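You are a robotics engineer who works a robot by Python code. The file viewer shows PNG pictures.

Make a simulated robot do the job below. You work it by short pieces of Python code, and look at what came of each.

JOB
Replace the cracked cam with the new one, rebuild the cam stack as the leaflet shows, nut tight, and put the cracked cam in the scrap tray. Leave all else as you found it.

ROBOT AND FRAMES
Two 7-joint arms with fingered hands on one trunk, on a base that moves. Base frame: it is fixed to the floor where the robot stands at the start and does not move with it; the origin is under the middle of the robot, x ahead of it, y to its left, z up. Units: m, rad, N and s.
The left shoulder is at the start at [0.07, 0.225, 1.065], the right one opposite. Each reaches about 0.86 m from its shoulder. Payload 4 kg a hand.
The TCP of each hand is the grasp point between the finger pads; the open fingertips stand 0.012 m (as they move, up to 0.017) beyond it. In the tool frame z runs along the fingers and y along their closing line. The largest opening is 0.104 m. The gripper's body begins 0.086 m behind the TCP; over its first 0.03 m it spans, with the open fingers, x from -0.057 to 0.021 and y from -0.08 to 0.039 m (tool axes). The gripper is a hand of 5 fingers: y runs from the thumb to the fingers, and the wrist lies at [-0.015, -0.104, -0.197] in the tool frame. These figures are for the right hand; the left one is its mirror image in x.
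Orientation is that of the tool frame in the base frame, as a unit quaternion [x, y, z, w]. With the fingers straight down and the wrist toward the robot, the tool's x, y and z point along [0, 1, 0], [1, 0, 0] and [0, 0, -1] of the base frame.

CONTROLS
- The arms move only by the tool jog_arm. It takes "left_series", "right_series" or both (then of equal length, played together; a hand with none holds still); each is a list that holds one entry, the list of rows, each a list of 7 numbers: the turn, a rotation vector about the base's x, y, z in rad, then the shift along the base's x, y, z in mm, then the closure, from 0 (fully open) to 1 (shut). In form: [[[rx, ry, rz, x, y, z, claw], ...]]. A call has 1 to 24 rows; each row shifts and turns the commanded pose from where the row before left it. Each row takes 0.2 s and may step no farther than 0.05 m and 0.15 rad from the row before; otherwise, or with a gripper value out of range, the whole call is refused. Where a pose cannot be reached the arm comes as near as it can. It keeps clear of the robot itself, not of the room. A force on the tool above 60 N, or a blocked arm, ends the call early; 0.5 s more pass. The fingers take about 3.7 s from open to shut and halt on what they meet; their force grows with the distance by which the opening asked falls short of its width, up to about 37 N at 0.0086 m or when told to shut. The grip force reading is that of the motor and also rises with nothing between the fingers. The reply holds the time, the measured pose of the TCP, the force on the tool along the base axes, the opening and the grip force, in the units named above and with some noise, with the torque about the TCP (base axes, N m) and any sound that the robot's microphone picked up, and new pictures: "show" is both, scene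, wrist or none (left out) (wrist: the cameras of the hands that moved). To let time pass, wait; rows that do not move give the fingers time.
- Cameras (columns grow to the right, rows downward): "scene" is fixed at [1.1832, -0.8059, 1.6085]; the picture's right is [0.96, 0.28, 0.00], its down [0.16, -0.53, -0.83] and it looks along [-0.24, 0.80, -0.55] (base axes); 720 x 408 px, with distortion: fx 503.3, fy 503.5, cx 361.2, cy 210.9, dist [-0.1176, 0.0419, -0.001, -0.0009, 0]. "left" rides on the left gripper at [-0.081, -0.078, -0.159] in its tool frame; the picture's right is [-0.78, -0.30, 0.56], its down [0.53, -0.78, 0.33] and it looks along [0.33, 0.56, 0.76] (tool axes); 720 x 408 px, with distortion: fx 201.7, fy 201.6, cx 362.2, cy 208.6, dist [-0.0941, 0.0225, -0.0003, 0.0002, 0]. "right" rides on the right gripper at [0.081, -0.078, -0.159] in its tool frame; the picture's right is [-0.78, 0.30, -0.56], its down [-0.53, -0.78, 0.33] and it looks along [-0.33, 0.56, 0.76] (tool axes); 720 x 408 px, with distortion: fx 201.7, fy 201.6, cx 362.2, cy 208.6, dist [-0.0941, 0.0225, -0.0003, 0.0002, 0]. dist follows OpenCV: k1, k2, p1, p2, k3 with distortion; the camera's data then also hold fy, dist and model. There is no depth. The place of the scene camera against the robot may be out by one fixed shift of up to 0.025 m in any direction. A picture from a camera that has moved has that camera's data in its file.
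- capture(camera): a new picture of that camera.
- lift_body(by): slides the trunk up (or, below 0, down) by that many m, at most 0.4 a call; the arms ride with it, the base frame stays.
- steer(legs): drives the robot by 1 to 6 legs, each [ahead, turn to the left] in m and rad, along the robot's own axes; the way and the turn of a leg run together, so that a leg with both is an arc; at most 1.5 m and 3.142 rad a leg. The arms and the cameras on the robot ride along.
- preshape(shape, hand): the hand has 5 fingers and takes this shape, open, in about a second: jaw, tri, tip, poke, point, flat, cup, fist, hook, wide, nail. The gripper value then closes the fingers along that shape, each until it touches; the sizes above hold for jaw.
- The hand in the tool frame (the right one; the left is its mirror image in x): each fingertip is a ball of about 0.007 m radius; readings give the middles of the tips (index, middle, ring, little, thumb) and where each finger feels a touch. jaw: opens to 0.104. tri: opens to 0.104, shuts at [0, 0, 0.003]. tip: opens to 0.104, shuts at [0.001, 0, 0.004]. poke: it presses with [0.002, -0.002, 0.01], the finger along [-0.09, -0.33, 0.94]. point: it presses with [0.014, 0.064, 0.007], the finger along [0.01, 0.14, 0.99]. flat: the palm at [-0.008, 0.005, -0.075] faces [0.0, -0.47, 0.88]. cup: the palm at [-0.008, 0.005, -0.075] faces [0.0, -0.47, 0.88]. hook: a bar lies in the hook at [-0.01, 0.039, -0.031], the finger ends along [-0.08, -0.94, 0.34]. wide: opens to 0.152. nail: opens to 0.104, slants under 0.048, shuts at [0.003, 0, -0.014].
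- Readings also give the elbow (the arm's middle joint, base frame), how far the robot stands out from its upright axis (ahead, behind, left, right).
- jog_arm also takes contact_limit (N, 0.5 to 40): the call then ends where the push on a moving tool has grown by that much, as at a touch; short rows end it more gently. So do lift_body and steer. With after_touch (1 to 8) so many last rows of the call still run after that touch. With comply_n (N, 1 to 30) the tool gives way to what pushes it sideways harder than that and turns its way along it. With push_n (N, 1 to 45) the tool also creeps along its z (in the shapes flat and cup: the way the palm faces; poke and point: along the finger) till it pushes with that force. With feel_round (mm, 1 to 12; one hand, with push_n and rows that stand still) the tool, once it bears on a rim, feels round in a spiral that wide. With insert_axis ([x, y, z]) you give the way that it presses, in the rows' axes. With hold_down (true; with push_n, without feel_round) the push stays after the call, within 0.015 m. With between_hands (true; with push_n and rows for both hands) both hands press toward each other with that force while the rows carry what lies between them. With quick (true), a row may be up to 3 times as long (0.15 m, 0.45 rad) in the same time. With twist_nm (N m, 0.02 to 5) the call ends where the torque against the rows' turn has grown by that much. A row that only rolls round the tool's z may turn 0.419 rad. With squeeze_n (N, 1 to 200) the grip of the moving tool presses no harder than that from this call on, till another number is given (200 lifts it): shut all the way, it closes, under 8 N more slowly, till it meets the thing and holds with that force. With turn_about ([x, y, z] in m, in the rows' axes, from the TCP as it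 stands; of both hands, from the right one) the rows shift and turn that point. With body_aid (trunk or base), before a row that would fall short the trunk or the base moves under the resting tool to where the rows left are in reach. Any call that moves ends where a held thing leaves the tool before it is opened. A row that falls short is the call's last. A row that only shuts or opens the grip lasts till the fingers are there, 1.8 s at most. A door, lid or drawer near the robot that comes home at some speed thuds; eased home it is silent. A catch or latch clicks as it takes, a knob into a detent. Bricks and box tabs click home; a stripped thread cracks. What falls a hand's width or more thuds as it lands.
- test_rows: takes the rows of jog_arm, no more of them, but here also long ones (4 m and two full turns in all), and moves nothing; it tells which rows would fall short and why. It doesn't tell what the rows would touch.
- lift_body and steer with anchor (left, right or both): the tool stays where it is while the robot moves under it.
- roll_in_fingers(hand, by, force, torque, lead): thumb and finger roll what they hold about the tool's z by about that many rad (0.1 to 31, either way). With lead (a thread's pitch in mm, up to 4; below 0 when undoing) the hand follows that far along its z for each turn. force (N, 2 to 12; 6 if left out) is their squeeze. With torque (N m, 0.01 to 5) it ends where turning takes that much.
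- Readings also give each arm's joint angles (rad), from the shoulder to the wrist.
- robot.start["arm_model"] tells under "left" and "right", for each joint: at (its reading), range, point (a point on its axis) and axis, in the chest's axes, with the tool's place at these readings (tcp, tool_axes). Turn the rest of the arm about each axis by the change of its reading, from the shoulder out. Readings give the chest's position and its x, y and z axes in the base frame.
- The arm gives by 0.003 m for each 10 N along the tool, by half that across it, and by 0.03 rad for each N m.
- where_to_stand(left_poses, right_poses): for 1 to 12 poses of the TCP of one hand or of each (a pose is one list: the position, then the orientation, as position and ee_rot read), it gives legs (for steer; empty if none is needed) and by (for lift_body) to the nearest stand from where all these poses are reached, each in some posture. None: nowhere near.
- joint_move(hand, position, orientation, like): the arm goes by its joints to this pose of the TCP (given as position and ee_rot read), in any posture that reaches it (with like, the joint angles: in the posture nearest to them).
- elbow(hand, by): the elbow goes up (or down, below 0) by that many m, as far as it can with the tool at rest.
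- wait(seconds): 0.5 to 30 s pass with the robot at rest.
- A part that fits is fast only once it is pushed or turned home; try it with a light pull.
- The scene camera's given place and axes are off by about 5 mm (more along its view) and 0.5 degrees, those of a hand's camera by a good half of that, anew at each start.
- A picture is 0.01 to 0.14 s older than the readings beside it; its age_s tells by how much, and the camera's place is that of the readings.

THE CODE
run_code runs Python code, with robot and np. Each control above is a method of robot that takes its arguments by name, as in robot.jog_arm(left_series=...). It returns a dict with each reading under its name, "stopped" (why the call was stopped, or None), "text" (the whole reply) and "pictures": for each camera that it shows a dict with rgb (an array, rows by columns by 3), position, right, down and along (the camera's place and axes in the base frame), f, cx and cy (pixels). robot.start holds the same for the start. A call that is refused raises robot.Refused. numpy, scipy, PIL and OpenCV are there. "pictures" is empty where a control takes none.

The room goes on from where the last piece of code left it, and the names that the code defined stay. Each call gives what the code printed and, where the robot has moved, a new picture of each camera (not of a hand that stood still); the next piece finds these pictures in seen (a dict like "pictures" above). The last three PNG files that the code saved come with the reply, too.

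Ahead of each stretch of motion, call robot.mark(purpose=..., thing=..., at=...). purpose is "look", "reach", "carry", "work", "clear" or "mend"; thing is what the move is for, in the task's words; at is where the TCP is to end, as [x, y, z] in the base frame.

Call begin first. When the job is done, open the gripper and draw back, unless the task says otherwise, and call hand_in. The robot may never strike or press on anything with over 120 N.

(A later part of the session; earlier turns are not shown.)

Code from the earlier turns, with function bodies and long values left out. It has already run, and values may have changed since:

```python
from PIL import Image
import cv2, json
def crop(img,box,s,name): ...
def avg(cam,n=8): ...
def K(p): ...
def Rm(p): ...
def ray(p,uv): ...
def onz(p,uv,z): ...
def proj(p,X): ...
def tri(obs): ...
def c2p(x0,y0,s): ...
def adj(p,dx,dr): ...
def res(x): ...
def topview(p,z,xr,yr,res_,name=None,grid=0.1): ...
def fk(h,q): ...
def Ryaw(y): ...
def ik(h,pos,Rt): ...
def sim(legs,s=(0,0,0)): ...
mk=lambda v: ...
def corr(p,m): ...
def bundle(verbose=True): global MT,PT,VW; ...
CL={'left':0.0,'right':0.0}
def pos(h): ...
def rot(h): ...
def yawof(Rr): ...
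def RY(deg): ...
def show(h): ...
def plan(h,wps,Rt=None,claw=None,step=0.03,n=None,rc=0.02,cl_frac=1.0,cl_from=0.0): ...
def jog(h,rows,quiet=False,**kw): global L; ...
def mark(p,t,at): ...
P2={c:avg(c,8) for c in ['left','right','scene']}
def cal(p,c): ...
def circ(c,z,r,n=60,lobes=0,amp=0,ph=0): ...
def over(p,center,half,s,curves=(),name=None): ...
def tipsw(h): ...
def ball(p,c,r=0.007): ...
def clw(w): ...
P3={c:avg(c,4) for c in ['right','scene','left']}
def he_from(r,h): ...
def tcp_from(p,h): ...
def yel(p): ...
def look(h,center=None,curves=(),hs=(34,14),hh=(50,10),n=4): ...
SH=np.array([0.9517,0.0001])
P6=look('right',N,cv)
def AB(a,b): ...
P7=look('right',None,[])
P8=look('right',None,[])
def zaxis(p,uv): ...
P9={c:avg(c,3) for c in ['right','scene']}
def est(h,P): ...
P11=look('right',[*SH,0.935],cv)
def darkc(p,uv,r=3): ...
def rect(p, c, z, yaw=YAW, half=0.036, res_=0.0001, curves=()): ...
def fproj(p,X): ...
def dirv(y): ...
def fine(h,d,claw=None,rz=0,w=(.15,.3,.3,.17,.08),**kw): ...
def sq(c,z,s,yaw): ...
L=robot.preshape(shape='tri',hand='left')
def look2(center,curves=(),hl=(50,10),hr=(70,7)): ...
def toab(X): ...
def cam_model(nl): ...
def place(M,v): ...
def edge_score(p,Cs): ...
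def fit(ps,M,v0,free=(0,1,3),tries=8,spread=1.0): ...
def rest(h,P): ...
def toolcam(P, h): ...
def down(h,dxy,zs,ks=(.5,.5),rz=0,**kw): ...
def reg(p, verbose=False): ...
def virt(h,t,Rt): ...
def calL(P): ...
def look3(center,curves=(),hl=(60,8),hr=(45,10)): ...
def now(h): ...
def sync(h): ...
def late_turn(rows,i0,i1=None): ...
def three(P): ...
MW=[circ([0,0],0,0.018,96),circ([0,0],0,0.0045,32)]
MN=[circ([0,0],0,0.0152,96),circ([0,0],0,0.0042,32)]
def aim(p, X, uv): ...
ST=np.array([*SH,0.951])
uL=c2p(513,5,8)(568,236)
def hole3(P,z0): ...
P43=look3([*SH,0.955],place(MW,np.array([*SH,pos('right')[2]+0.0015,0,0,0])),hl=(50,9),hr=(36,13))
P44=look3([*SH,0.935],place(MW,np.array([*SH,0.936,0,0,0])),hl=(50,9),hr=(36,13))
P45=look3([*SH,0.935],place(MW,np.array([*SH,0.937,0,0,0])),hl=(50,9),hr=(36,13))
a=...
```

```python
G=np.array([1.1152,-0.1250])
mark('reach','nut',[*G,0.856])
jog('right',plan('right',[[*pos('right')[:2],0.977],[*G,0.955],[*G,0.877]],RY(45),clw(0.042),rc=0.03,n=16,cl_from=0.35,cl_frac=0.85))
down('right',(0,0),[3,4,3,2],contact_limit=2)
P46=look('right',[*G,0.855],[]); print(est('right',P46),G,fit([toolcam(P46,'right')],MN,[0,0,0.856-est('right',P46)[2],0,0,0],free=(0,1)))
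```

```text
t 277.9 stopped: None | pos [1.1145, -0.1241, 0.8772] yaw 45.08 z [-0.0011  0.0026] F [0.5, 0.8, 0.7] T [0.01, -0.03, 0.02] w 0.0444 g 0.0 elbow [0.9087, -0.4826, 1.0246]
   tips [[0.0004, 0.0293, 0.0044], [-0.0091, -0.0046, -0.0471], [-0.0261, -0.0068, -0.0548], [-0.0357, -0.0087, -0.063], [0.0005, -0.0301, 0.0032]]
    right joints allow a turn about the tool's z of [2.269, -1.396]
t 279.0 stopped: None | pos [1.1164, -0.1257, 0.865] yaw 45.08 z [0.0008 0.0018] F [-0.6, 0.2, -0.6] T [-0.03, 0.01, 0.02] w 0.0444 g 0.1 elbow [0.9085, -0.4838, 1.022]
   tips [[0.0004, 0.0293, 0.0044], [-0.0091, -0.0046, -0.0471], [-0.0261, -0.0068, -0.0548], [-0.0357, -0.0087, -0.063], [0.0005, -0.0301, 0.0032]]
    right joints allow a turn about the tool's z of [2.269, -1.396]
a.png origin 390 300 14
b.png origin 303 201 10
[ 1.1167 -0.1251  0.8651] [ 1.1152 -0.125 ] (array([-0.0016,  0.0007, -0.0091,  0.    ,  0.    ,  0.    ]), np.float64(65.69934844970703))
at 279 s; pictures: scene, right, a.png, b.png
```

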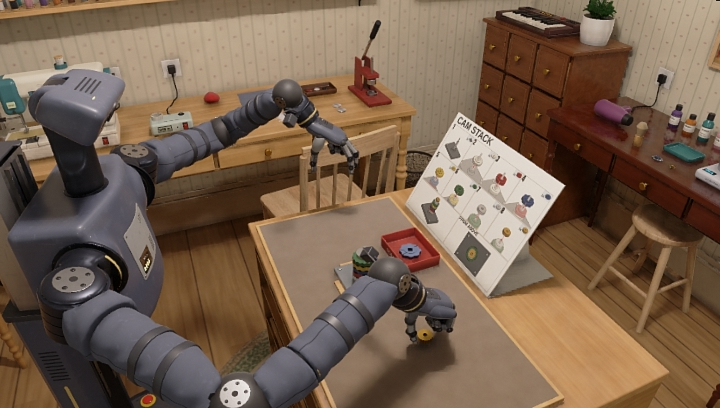

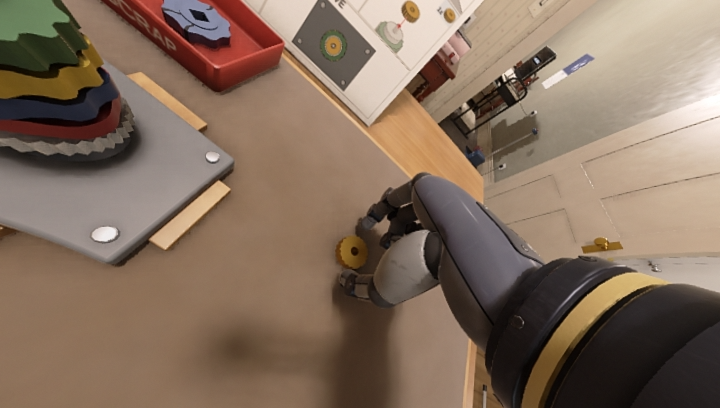

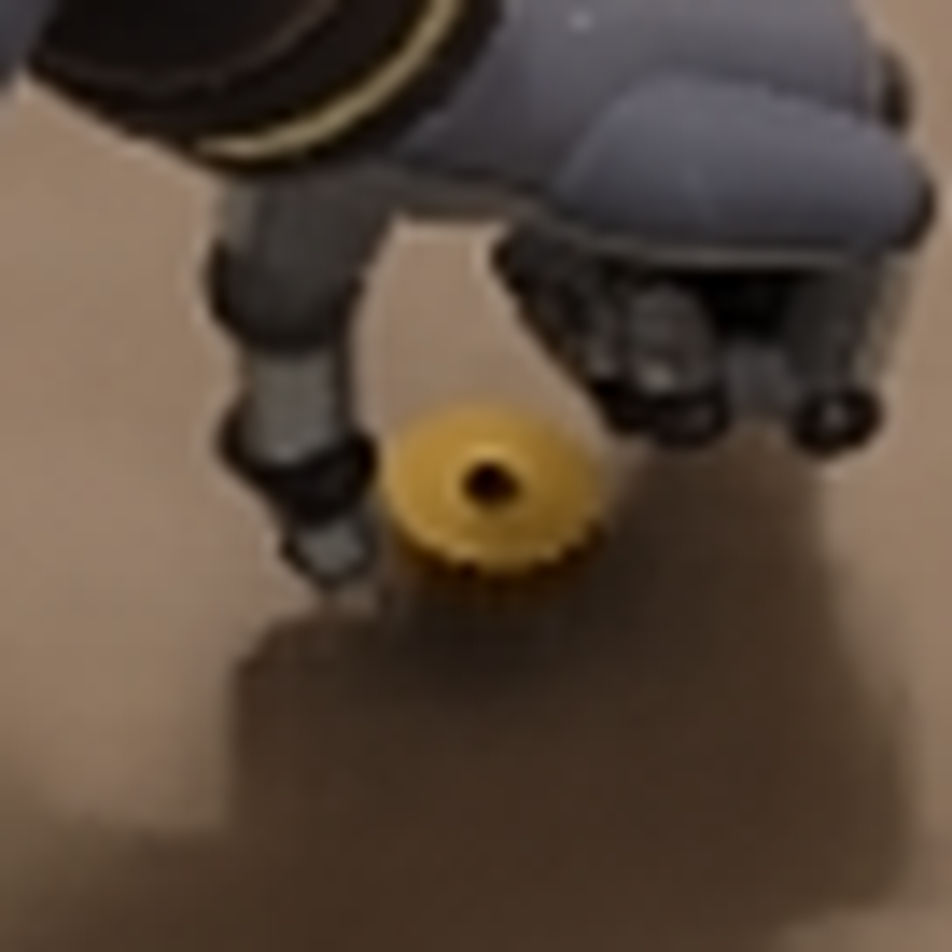

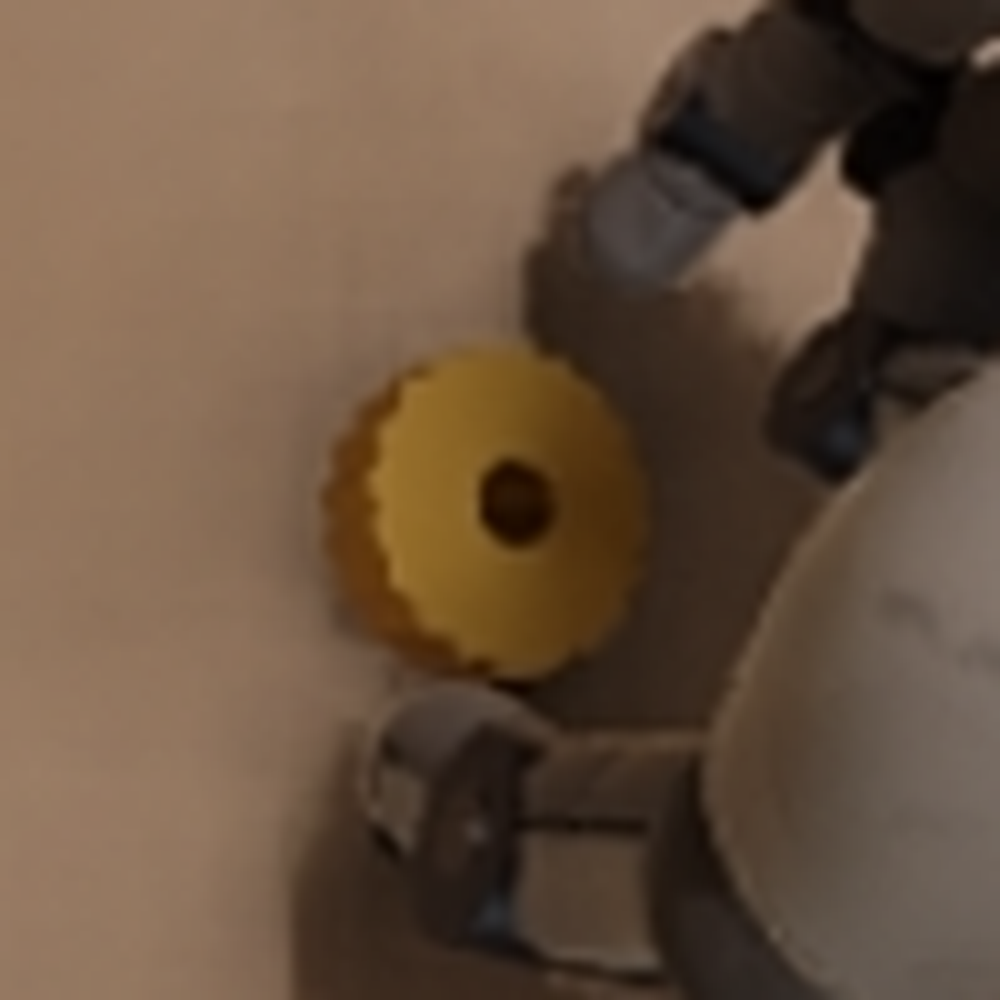

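```python
CL['right']=clw(0.038)
down('right',(-1.0,-0.1),[2,3,2.5,1.5],contact_limit=1.5)
jog('right',[[0,0,0,0,0,0,1]],squeeze_n=7)
P47={c:avg(c,4) for c in ['right','scene']}; P47['L']=L
v=fit([toolcam(P47,'right')],MN,[0,0.0,0.001,0,0,0],free=(0,1))[0]; print(v,est('right',P47))
assert 0.018<L['right_width']<0.031 and np.linalg.norm(v[:2])<0.003
G=SH+[0.0003,-0.0006]-v[0]*dirv(45)-v[1]*dirv(135); sync('right')
mark('carry','nut',[*G,0.956])
jog('right',plan('right',[[*pos('right')[:2],0.93],[*AB(0.02,-0.08),0.988],[*G,0.988],[*G,0.975]],None,rc=0.035,n=17))
down('right',(0,0),[2,2.5,2,1],contact_limit=2)
P48=look3([*SH,0.955],place(MN,np.array([*SH,pos('right')[2]+0.001,0,0,0])),hl=(50,9),hr=(36,13))
print(est('right',P48),G); X=hole3(P48,pos('right')[2]+0.001)
```

```text
t 280.3 stopped: None | pos [1.113, -0.125, 0.8556] yaw 45.08 z [-0.0003  0.0045] F [0.7, 1.7, 0.4] T [0.0, 0.04, 0.02] w 0.0384 g 0.1 elbow [0.9105, -0.4819, 1.0153]
   tips [[-0.0001, 0.0257, 0.0043], [-0.0091, -0.0046, -0.0471], [-0.0261, -0.0068, -0.0548], [-0.0357, -0.0092, -0.062], [-0.0001, -0.0273, 0.003]]
    right joints allow a turn about the tool's z of [2.269, -1.396]
t 281.6 stopped: None | pos [1.1131, -0.1245, 0.8556] yaw 45.08 z [-0.0003  0.0045] F [0.3, -0.4, 0.7] T [0.0, 0.0, -0.02] w 0.026 g 6.7 elbow [0.9105, -0.4819, 1.0153]
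   tips [[-0.0004, 0.0195, 0.0032], [-0.0095, -0.0037, -0.0505], [-0.0243, -0.0064, -0.0594], [-0.0367, -0.0079, -0.0654], [0.0002, -0.0206, 0.003]]
    left_mean force [0.03, 0.14, 0.15]
    right_mean force [-0.08, 0.04, -0.03]
    right_touch [[0.0008, 0.0142, 0.0035], None, None, None, [-0.0016, -0.0148, 0.0028]]
    right joints allow a turn about the tool's z of [2.269, -1.396]
[-0.0006 -0.0001  0.001   0.      0.      0.    ] [ 1.1146 -0.1246  0.8557]
t 285.5 stopped: None | pos [0.95, 0.0005, 0.9746] yaw 45.08 z [0.0008 0.0018] F [-1.2, 0.1, -0.7] T [0.0, 0.02, 0.0] w 0.0256 g 7.3 elbow [0.9156, -0.3797, 1.0795]
   tips [[-0.0004, 0.0195, 0.0032], [-0.0086, -0.002, -0.059], [-0.0246, -0.004, -0.0662], [-0.0372, -0.0065, -0.0691], [0.0016, -0.0208, 0.0033]]
    right_touch [[0.0012, 0.0135, 0.0037], None, None, None, [0.0005, -0.014, 0.0032]]
    right joints allow a turn about the tool's z of [2.094, -2.094]
t 286.6 stopped: None | pos [0.9524, 0.0002, 0.9676] yaw 45.08 z [-0.0011  0.0026] F [-0.1, 0.2, -0.8] T [0.0, -0.02, -0.01] w 0.0256 g 7.0 elbow [0.9192, -0.3827, 1.0752]
   tips [[-0.0004, 0.0195, 0.0032], [-0.0086, -0.002, -0.059], [-0.0246, -0.004, -0.0662], [-0.0372, -0.0065, -0.0691], [0.0016, -0.0208, 0.0033]]
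    right_touch [[0.0023, 0.0138, 0.0033], None, None, None, [-0.0003, -0.0144, 0.0029]]
    right joints allow a turn about the tool's z of [2.094, -2.094]
a.png origin 534 -18 9
b.png origin 315 213 13
c.png origin 333 214 15
[ 0.9529 -0.0007  0.9677] [ 0.9524 -0.    ]
   [-0.1 -0.1]
   [ 1.3 -1.8]
   [ 1.6 -2.3]
all [ 1.5 -1.4 16.7] [array([ 0.7, -0.9]), array([-0.5, -0.3]), array([0.1, 0.1])]
left+scene [ 1.2 -0.9 16.5] [array([-0.1, -0. ]), array([-0.,  0.])]
[('near_left', array([ 0.9, -0.3]), np.float64(12.4)), ('far_left', array([1.3, 0.1]), np.float64(11.6)), ('far_right', array([ 0.1, -5.5]), np.float64(10.8)), ('near_right', array([ 1., -1.]), np.float64(17.0))]
at 287 s; pictures: scene, right, a.png, b.png, c.png
```

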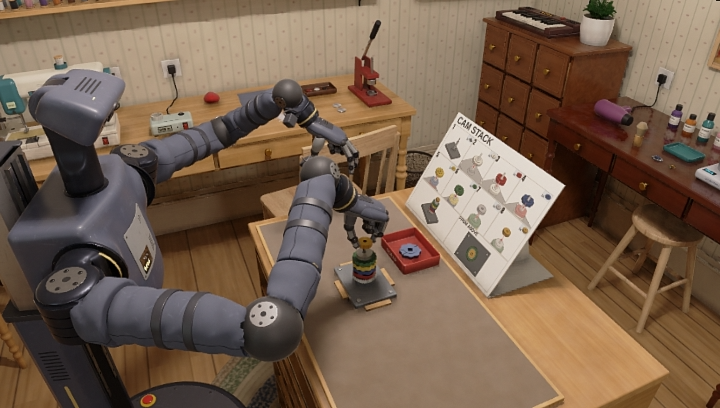

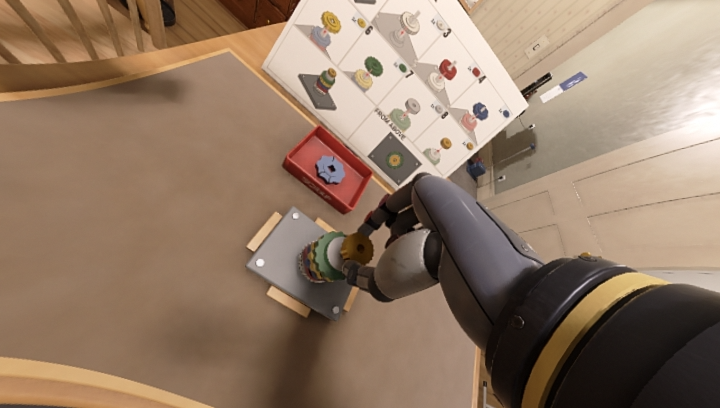

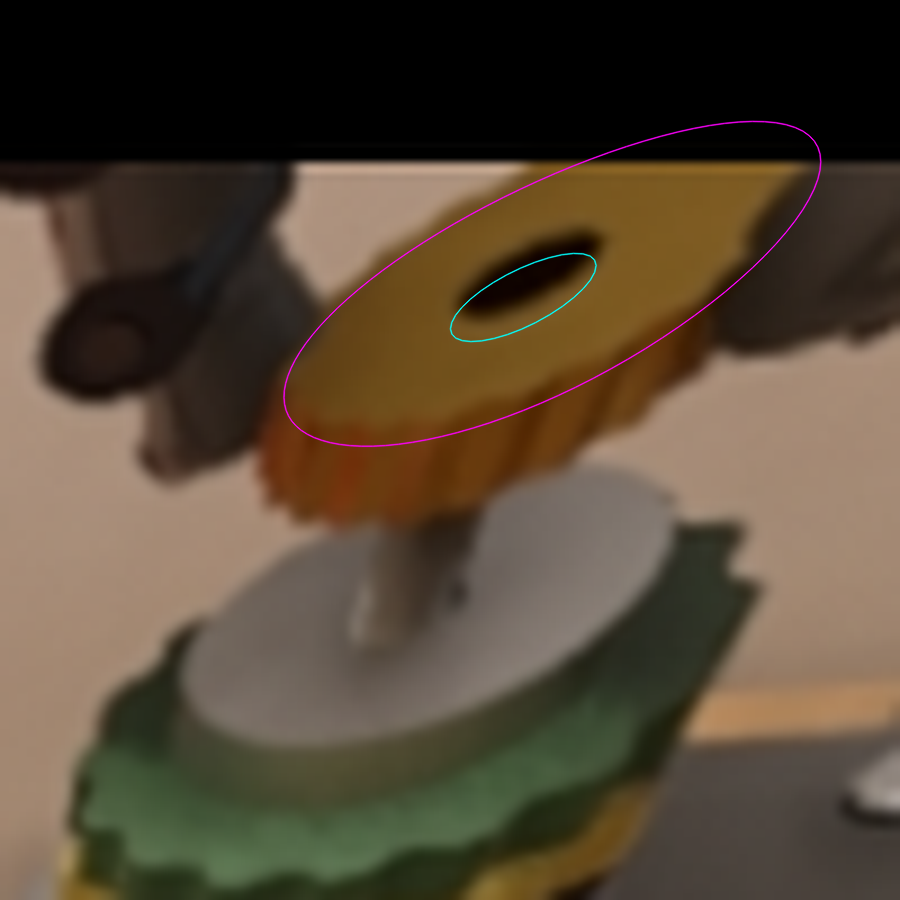

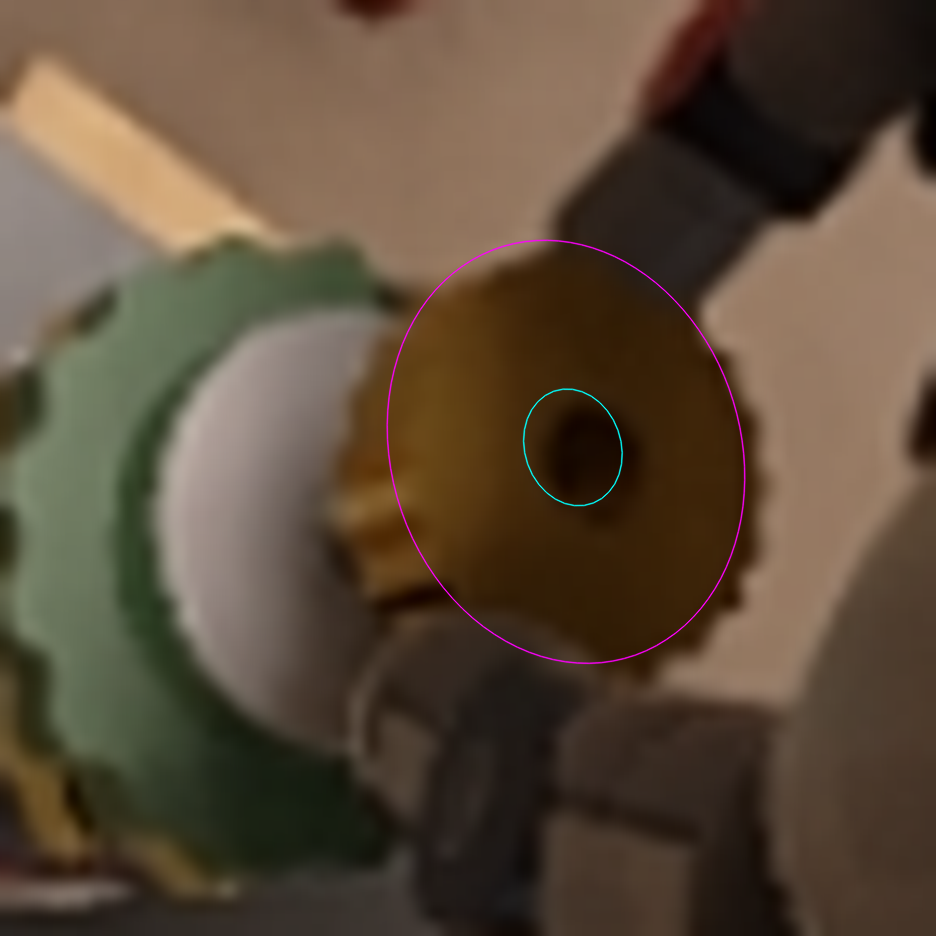

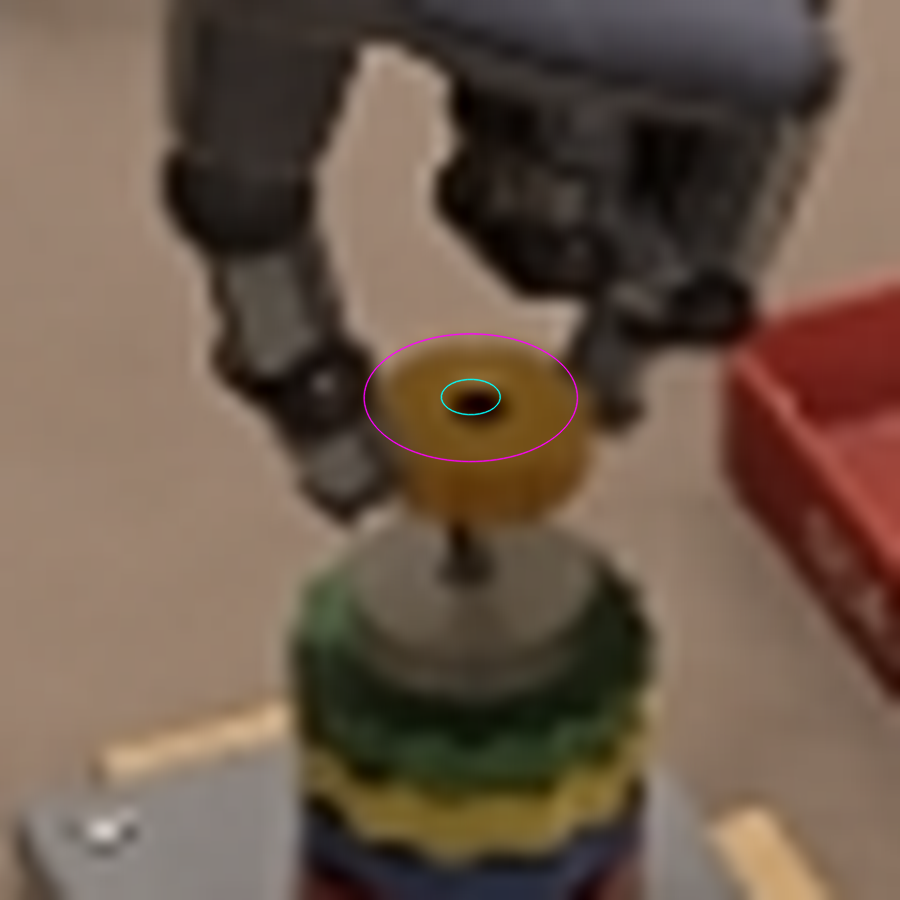

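```python
down('right',(-1.0,1.0),[0.5,0.8,1,1,1,1.2,1.2,1.2,1.2,1,1,1,1,1],ks=(.5,.4,.1),contact_limit=2.5)
P49=look3([*SH,0.95],place(MN,np.array([*SH,pos('right')[2],0,0,0])),hl=(50,9),hr=(36,13))
print(est('right',P49)); X=hole3(P49,pos('right')[2])
```

```text
t 290.2 stopped: stopped in row 14 (right hand): the force on the tool changed by as much as was asked; the commanded pose now lies on the row's line, as far along as the tool got | pos [0.9501, 0.0004, 0.9547] yaw 45.08 z [0.0008 0.0018] F [-0.8, -0.2, 0.8] T [0.01, 0.04, 0.02] w 0.0253 g 7.6 elbow [0.917, -0.3792, 1.0682]
   tips [[0.0004, 0.0187, 0.0042], [-0.0086, -0.002, -0.059], [-0.0246, -0.004, -0.0662], [-0.0372, -0.0065, -0.0691], [0.0002, -0.0208, 0.0024]]
    right_touch [[0.0004, 0.0141, 0.0031], None, None, None, [-0.0008, -0.0154, 0.0025]]
    right joints allow a turn about the tool's z of [2.094, -2.094]
    stopped in row 14 (right hand) the force on the tool changed by as much as was asked; the commanded pose now lies on the row's line, as far along as the tool got
a.png origin 532 -12 9
b.png origin 321 213 13
c.png origin 333 216 15
[0.9507 0.0005 0.9549]
   [ 1.  -0.6]
   [0.1 0.2]
   [0.2 1.9]
all [0.1 0.3 4.5] [array([-0.4,  0.3]), array([ 0.5, -0.2]), array([-0.2,  0.1])]
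left+scene [0.3 0.3 4.7] [array([-0.4, -0.1]), array([-0.1,  0.1])]
[('near_left', array([-0.1,  0.6]), np.float64(11.8)), ('far_left', array([0.1, 0.9]), np.float64(11.8)), ('far_right', array([-0.2, -1.7]), np.float64(11.1)), ('near_right', array([-0.1,  0.3]), np.float64(15.4))]
at 290 s; pictures: scene, right, a.png, b.png, c.png
```

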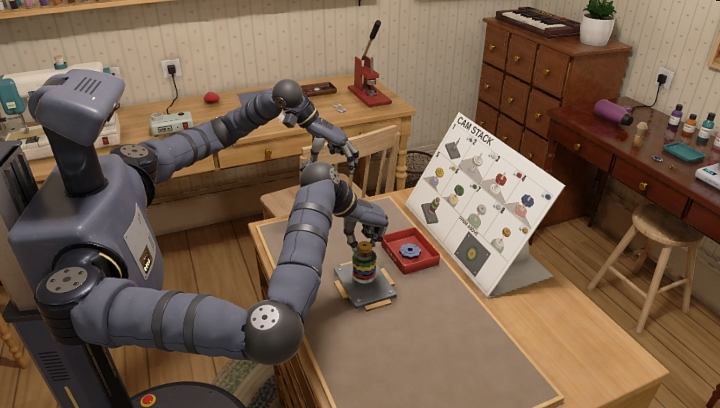

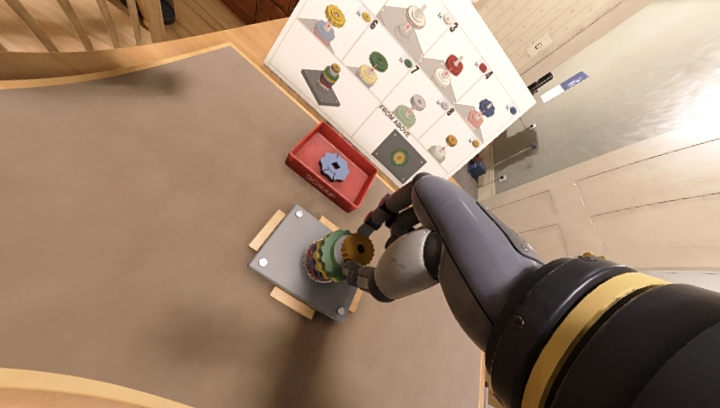

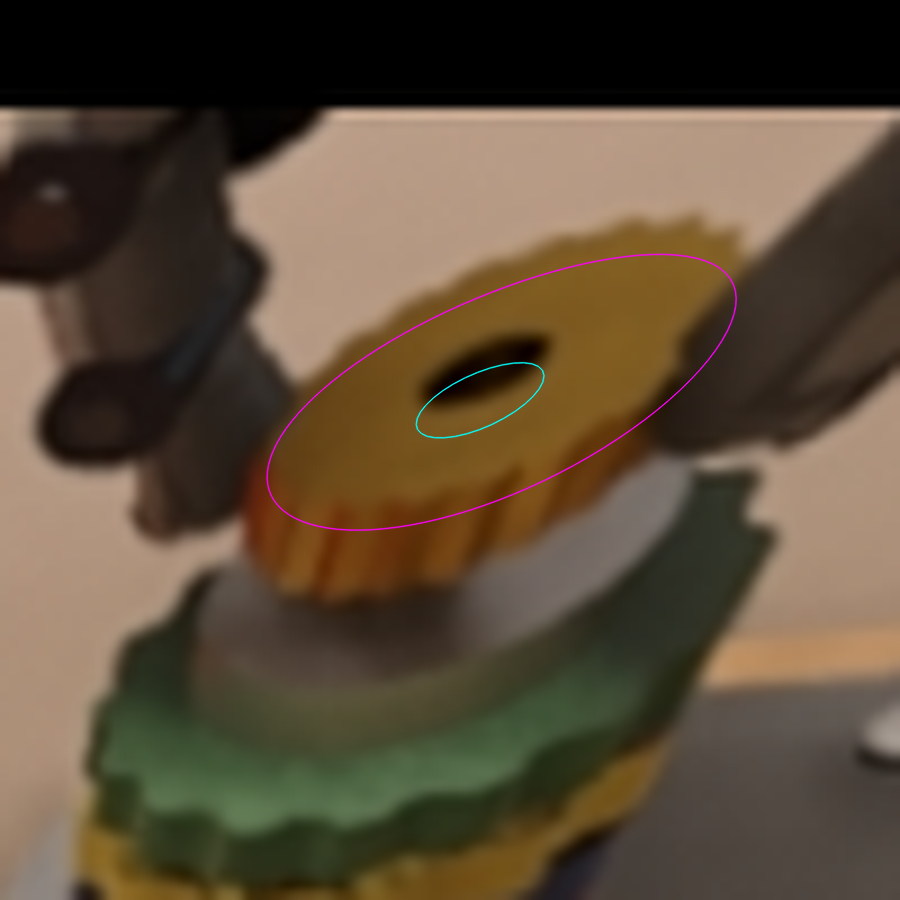

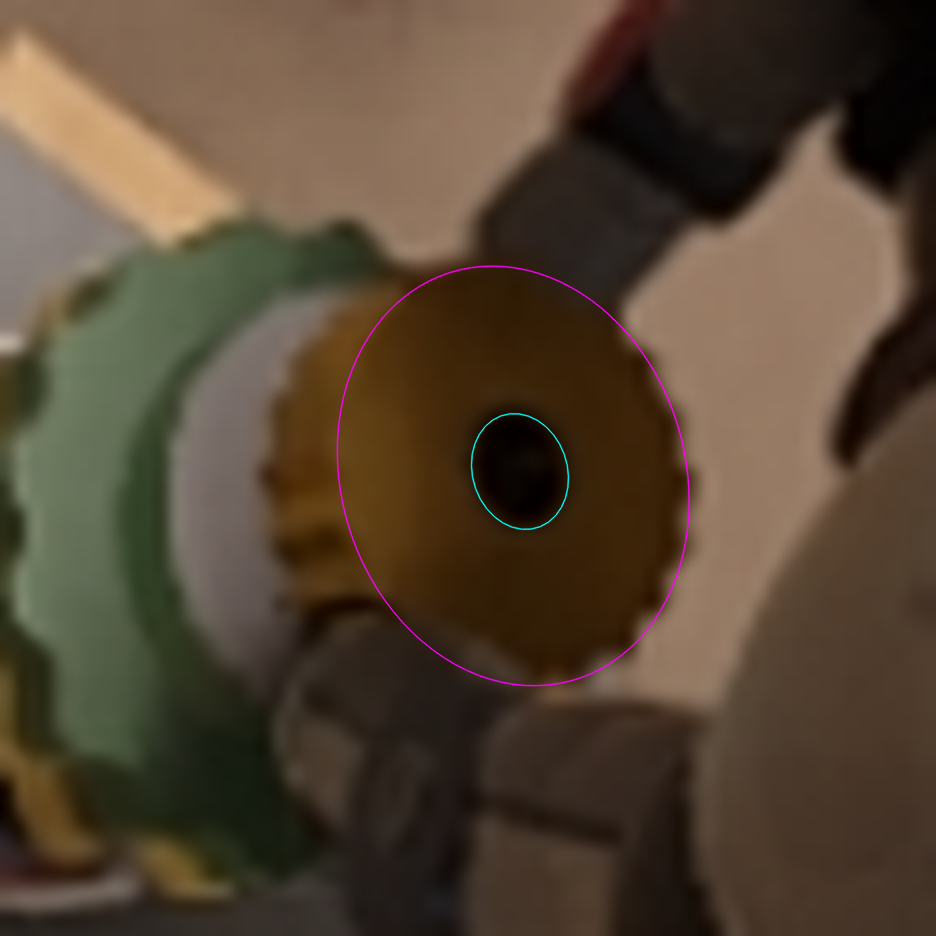

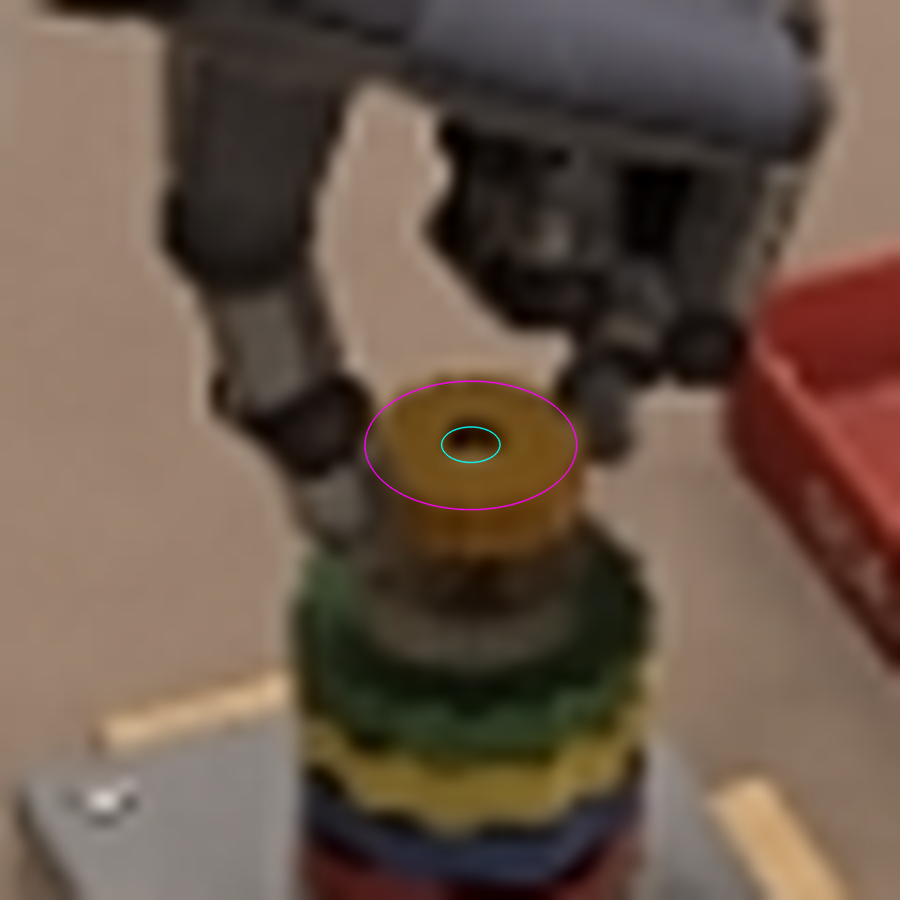

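```python
mark('work','nut',[*SH,0.949])
L=robot.roll_in_fingers(hand='right',by=15,force=7,lead=1.4,torque=0.2); show('right')
P50=look3([*SH,0.95],place(MN,np.array([*SH,0.950,0,0,0])),hl=(50,9),hr=(36,13))
print(est('right',P50))
def nutz(P): return [fit([p],MN[:1],[*SH,0.952,0,0,0],free=(2,),spread=2.5,tries=12)[0][2].round(4) for p in (aim(calL(P),ST,uL),cal(P['right'],'right'),cal(P['scene'],'scene'))]
print(nutz(P49),nutz(P50),[fit([cal(P[c],c)],MN[:1],[*SH,0.952,0,0,0],free=(2,),spread=2.5,tries=12)[0][2].round(4) for P in (P2,P3) for c in ('right','scene')])
```

```text
t 333.9 stopped: None | pos [0.9503, 0.0004, 0.9526] yaw 45.08 z [-0.0003  0.0045] F [-0.1, 0.0, 0.0] T [0.0, 0.01, -0.01] w 0.0281 g 0.0 elbow [0.9182, -0.3803, 1.0666]
   tips [[0.0105, 0.0212, 0.0041], [-0.0093, -0.0027, -0.0518], [-0.0247, -0.0054, -0.0601], [-0.0362, -0.007, -0.0647], [-0.0092, -0.0224, 0.0022]]
    fingers rolled 15.08
    strokes 22
a.png origin 532 -12 9
b.png origin 323 213 13
c.png origin 333 216 15
[0.9509 0.0008 0.9526]
[np.float64(0.9552), np.float64(0.9542), np.float64(0.9553)] [np.float64(0.9519), np.float64(0.9519), np.float64(0.9524)] [np.float64(0.9473), np.float64(0.9501), np.float64(0.9505), np.float64(0.9499)]
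at 334 s; pictures: scene, right, a.png, b.png, c.png
```

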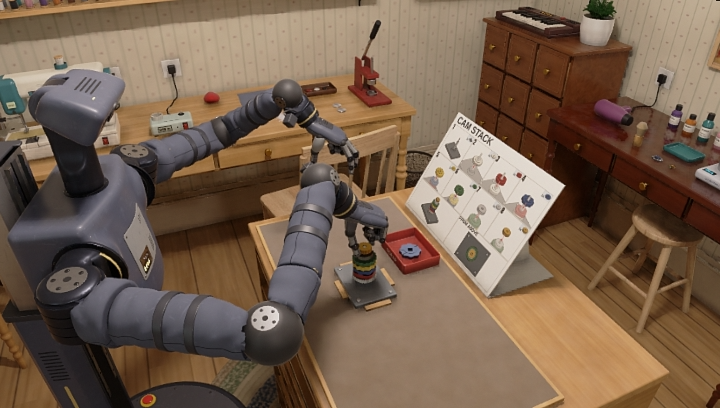

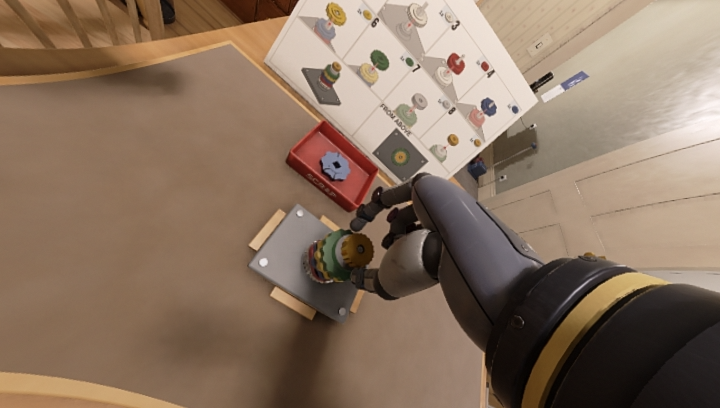

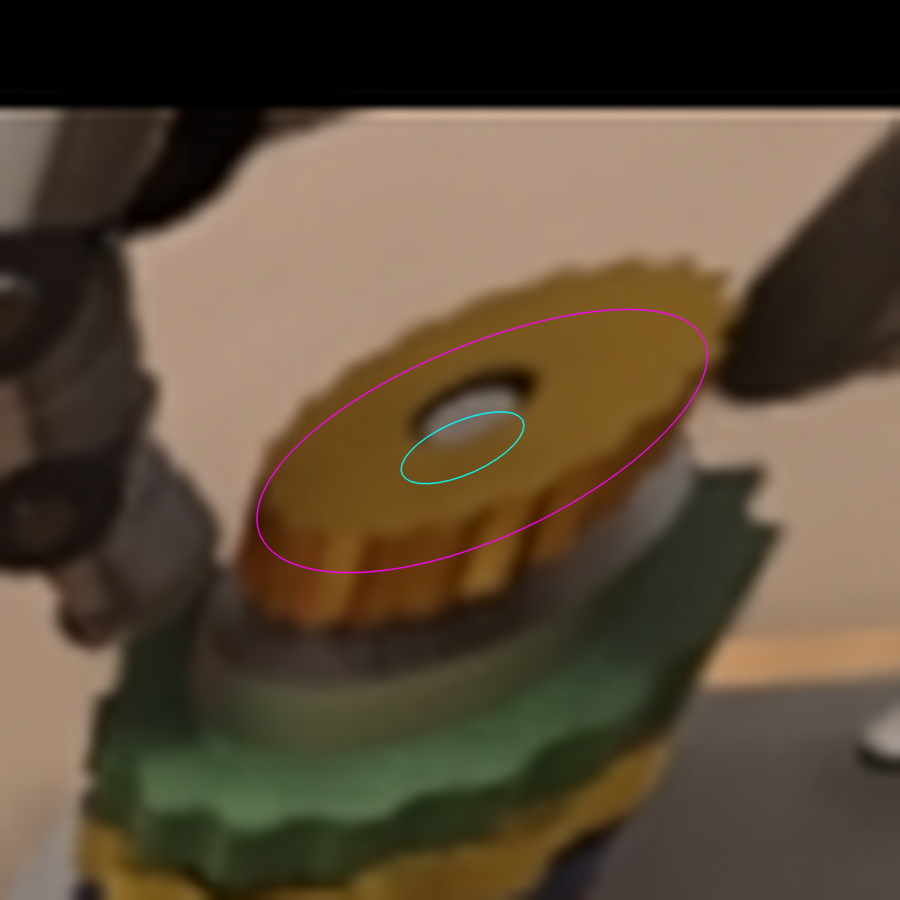

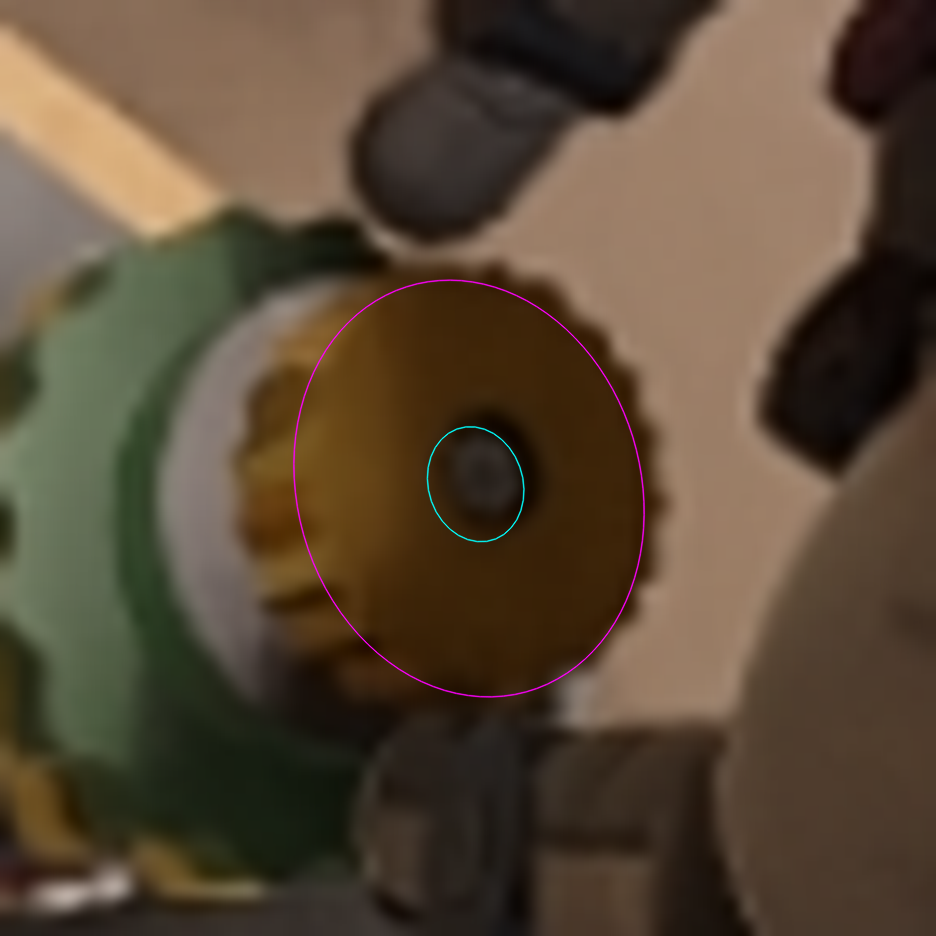

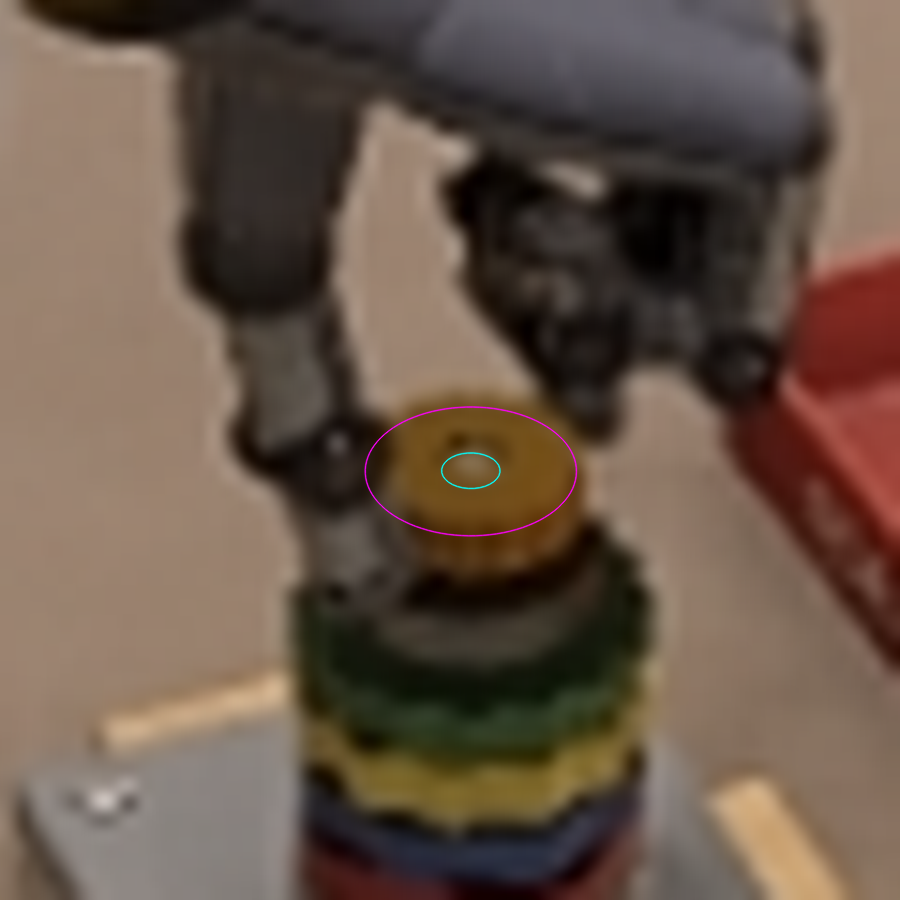

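```python
mark('work','nut',[*SH,0.949])
L=robot.roll_in_fingers(hand='right',by=18,force=7,lead=1.5,torque=0.2); show('right')
P51=look3([*SH,0.95],place(MN,np.array([*SH,0.950,0,0,0])),hl=(50,9),hr=(36,13))
print(est('right',P51),nutz(P51))
```

```text
t 414.9 stopped: None | pos [0.9386, -0.0103, 0.9496] yaw -48.67 z [ 0.0089 -0.0009] F [0.4, -0.4, 0.2] T [0.0, -0.01, 0.01] w 0.0387 g 0.0 elbow [0.8588, -0.2511, 1.1573]
   tips [[-0.0003, 0.0265, 0.0042], [-0.0085, -0.0044, -0.0473], [-0.0245, -0.007, -0.0563], [-0.0355, -0.0075, -0.0619], [-0.0003, -0.0269, 0.0024]]
    left_mean force [0.02, 0.1, -0.1]
    right_mean force [-1.54, -0.97, -0.28]
    fingers rolled 18.012
    strokes 29
a.png origin 532 -12 9
b.png origin 311 202 13
c.png origin 333 216 15
[ 0.9387 -0.01    0.9489] [np.float64(0.9492), np.float64(0.9514), np.float64(0.9538)]
at 415 s; pictures: scene, right, a.png, b.png, c.png
```

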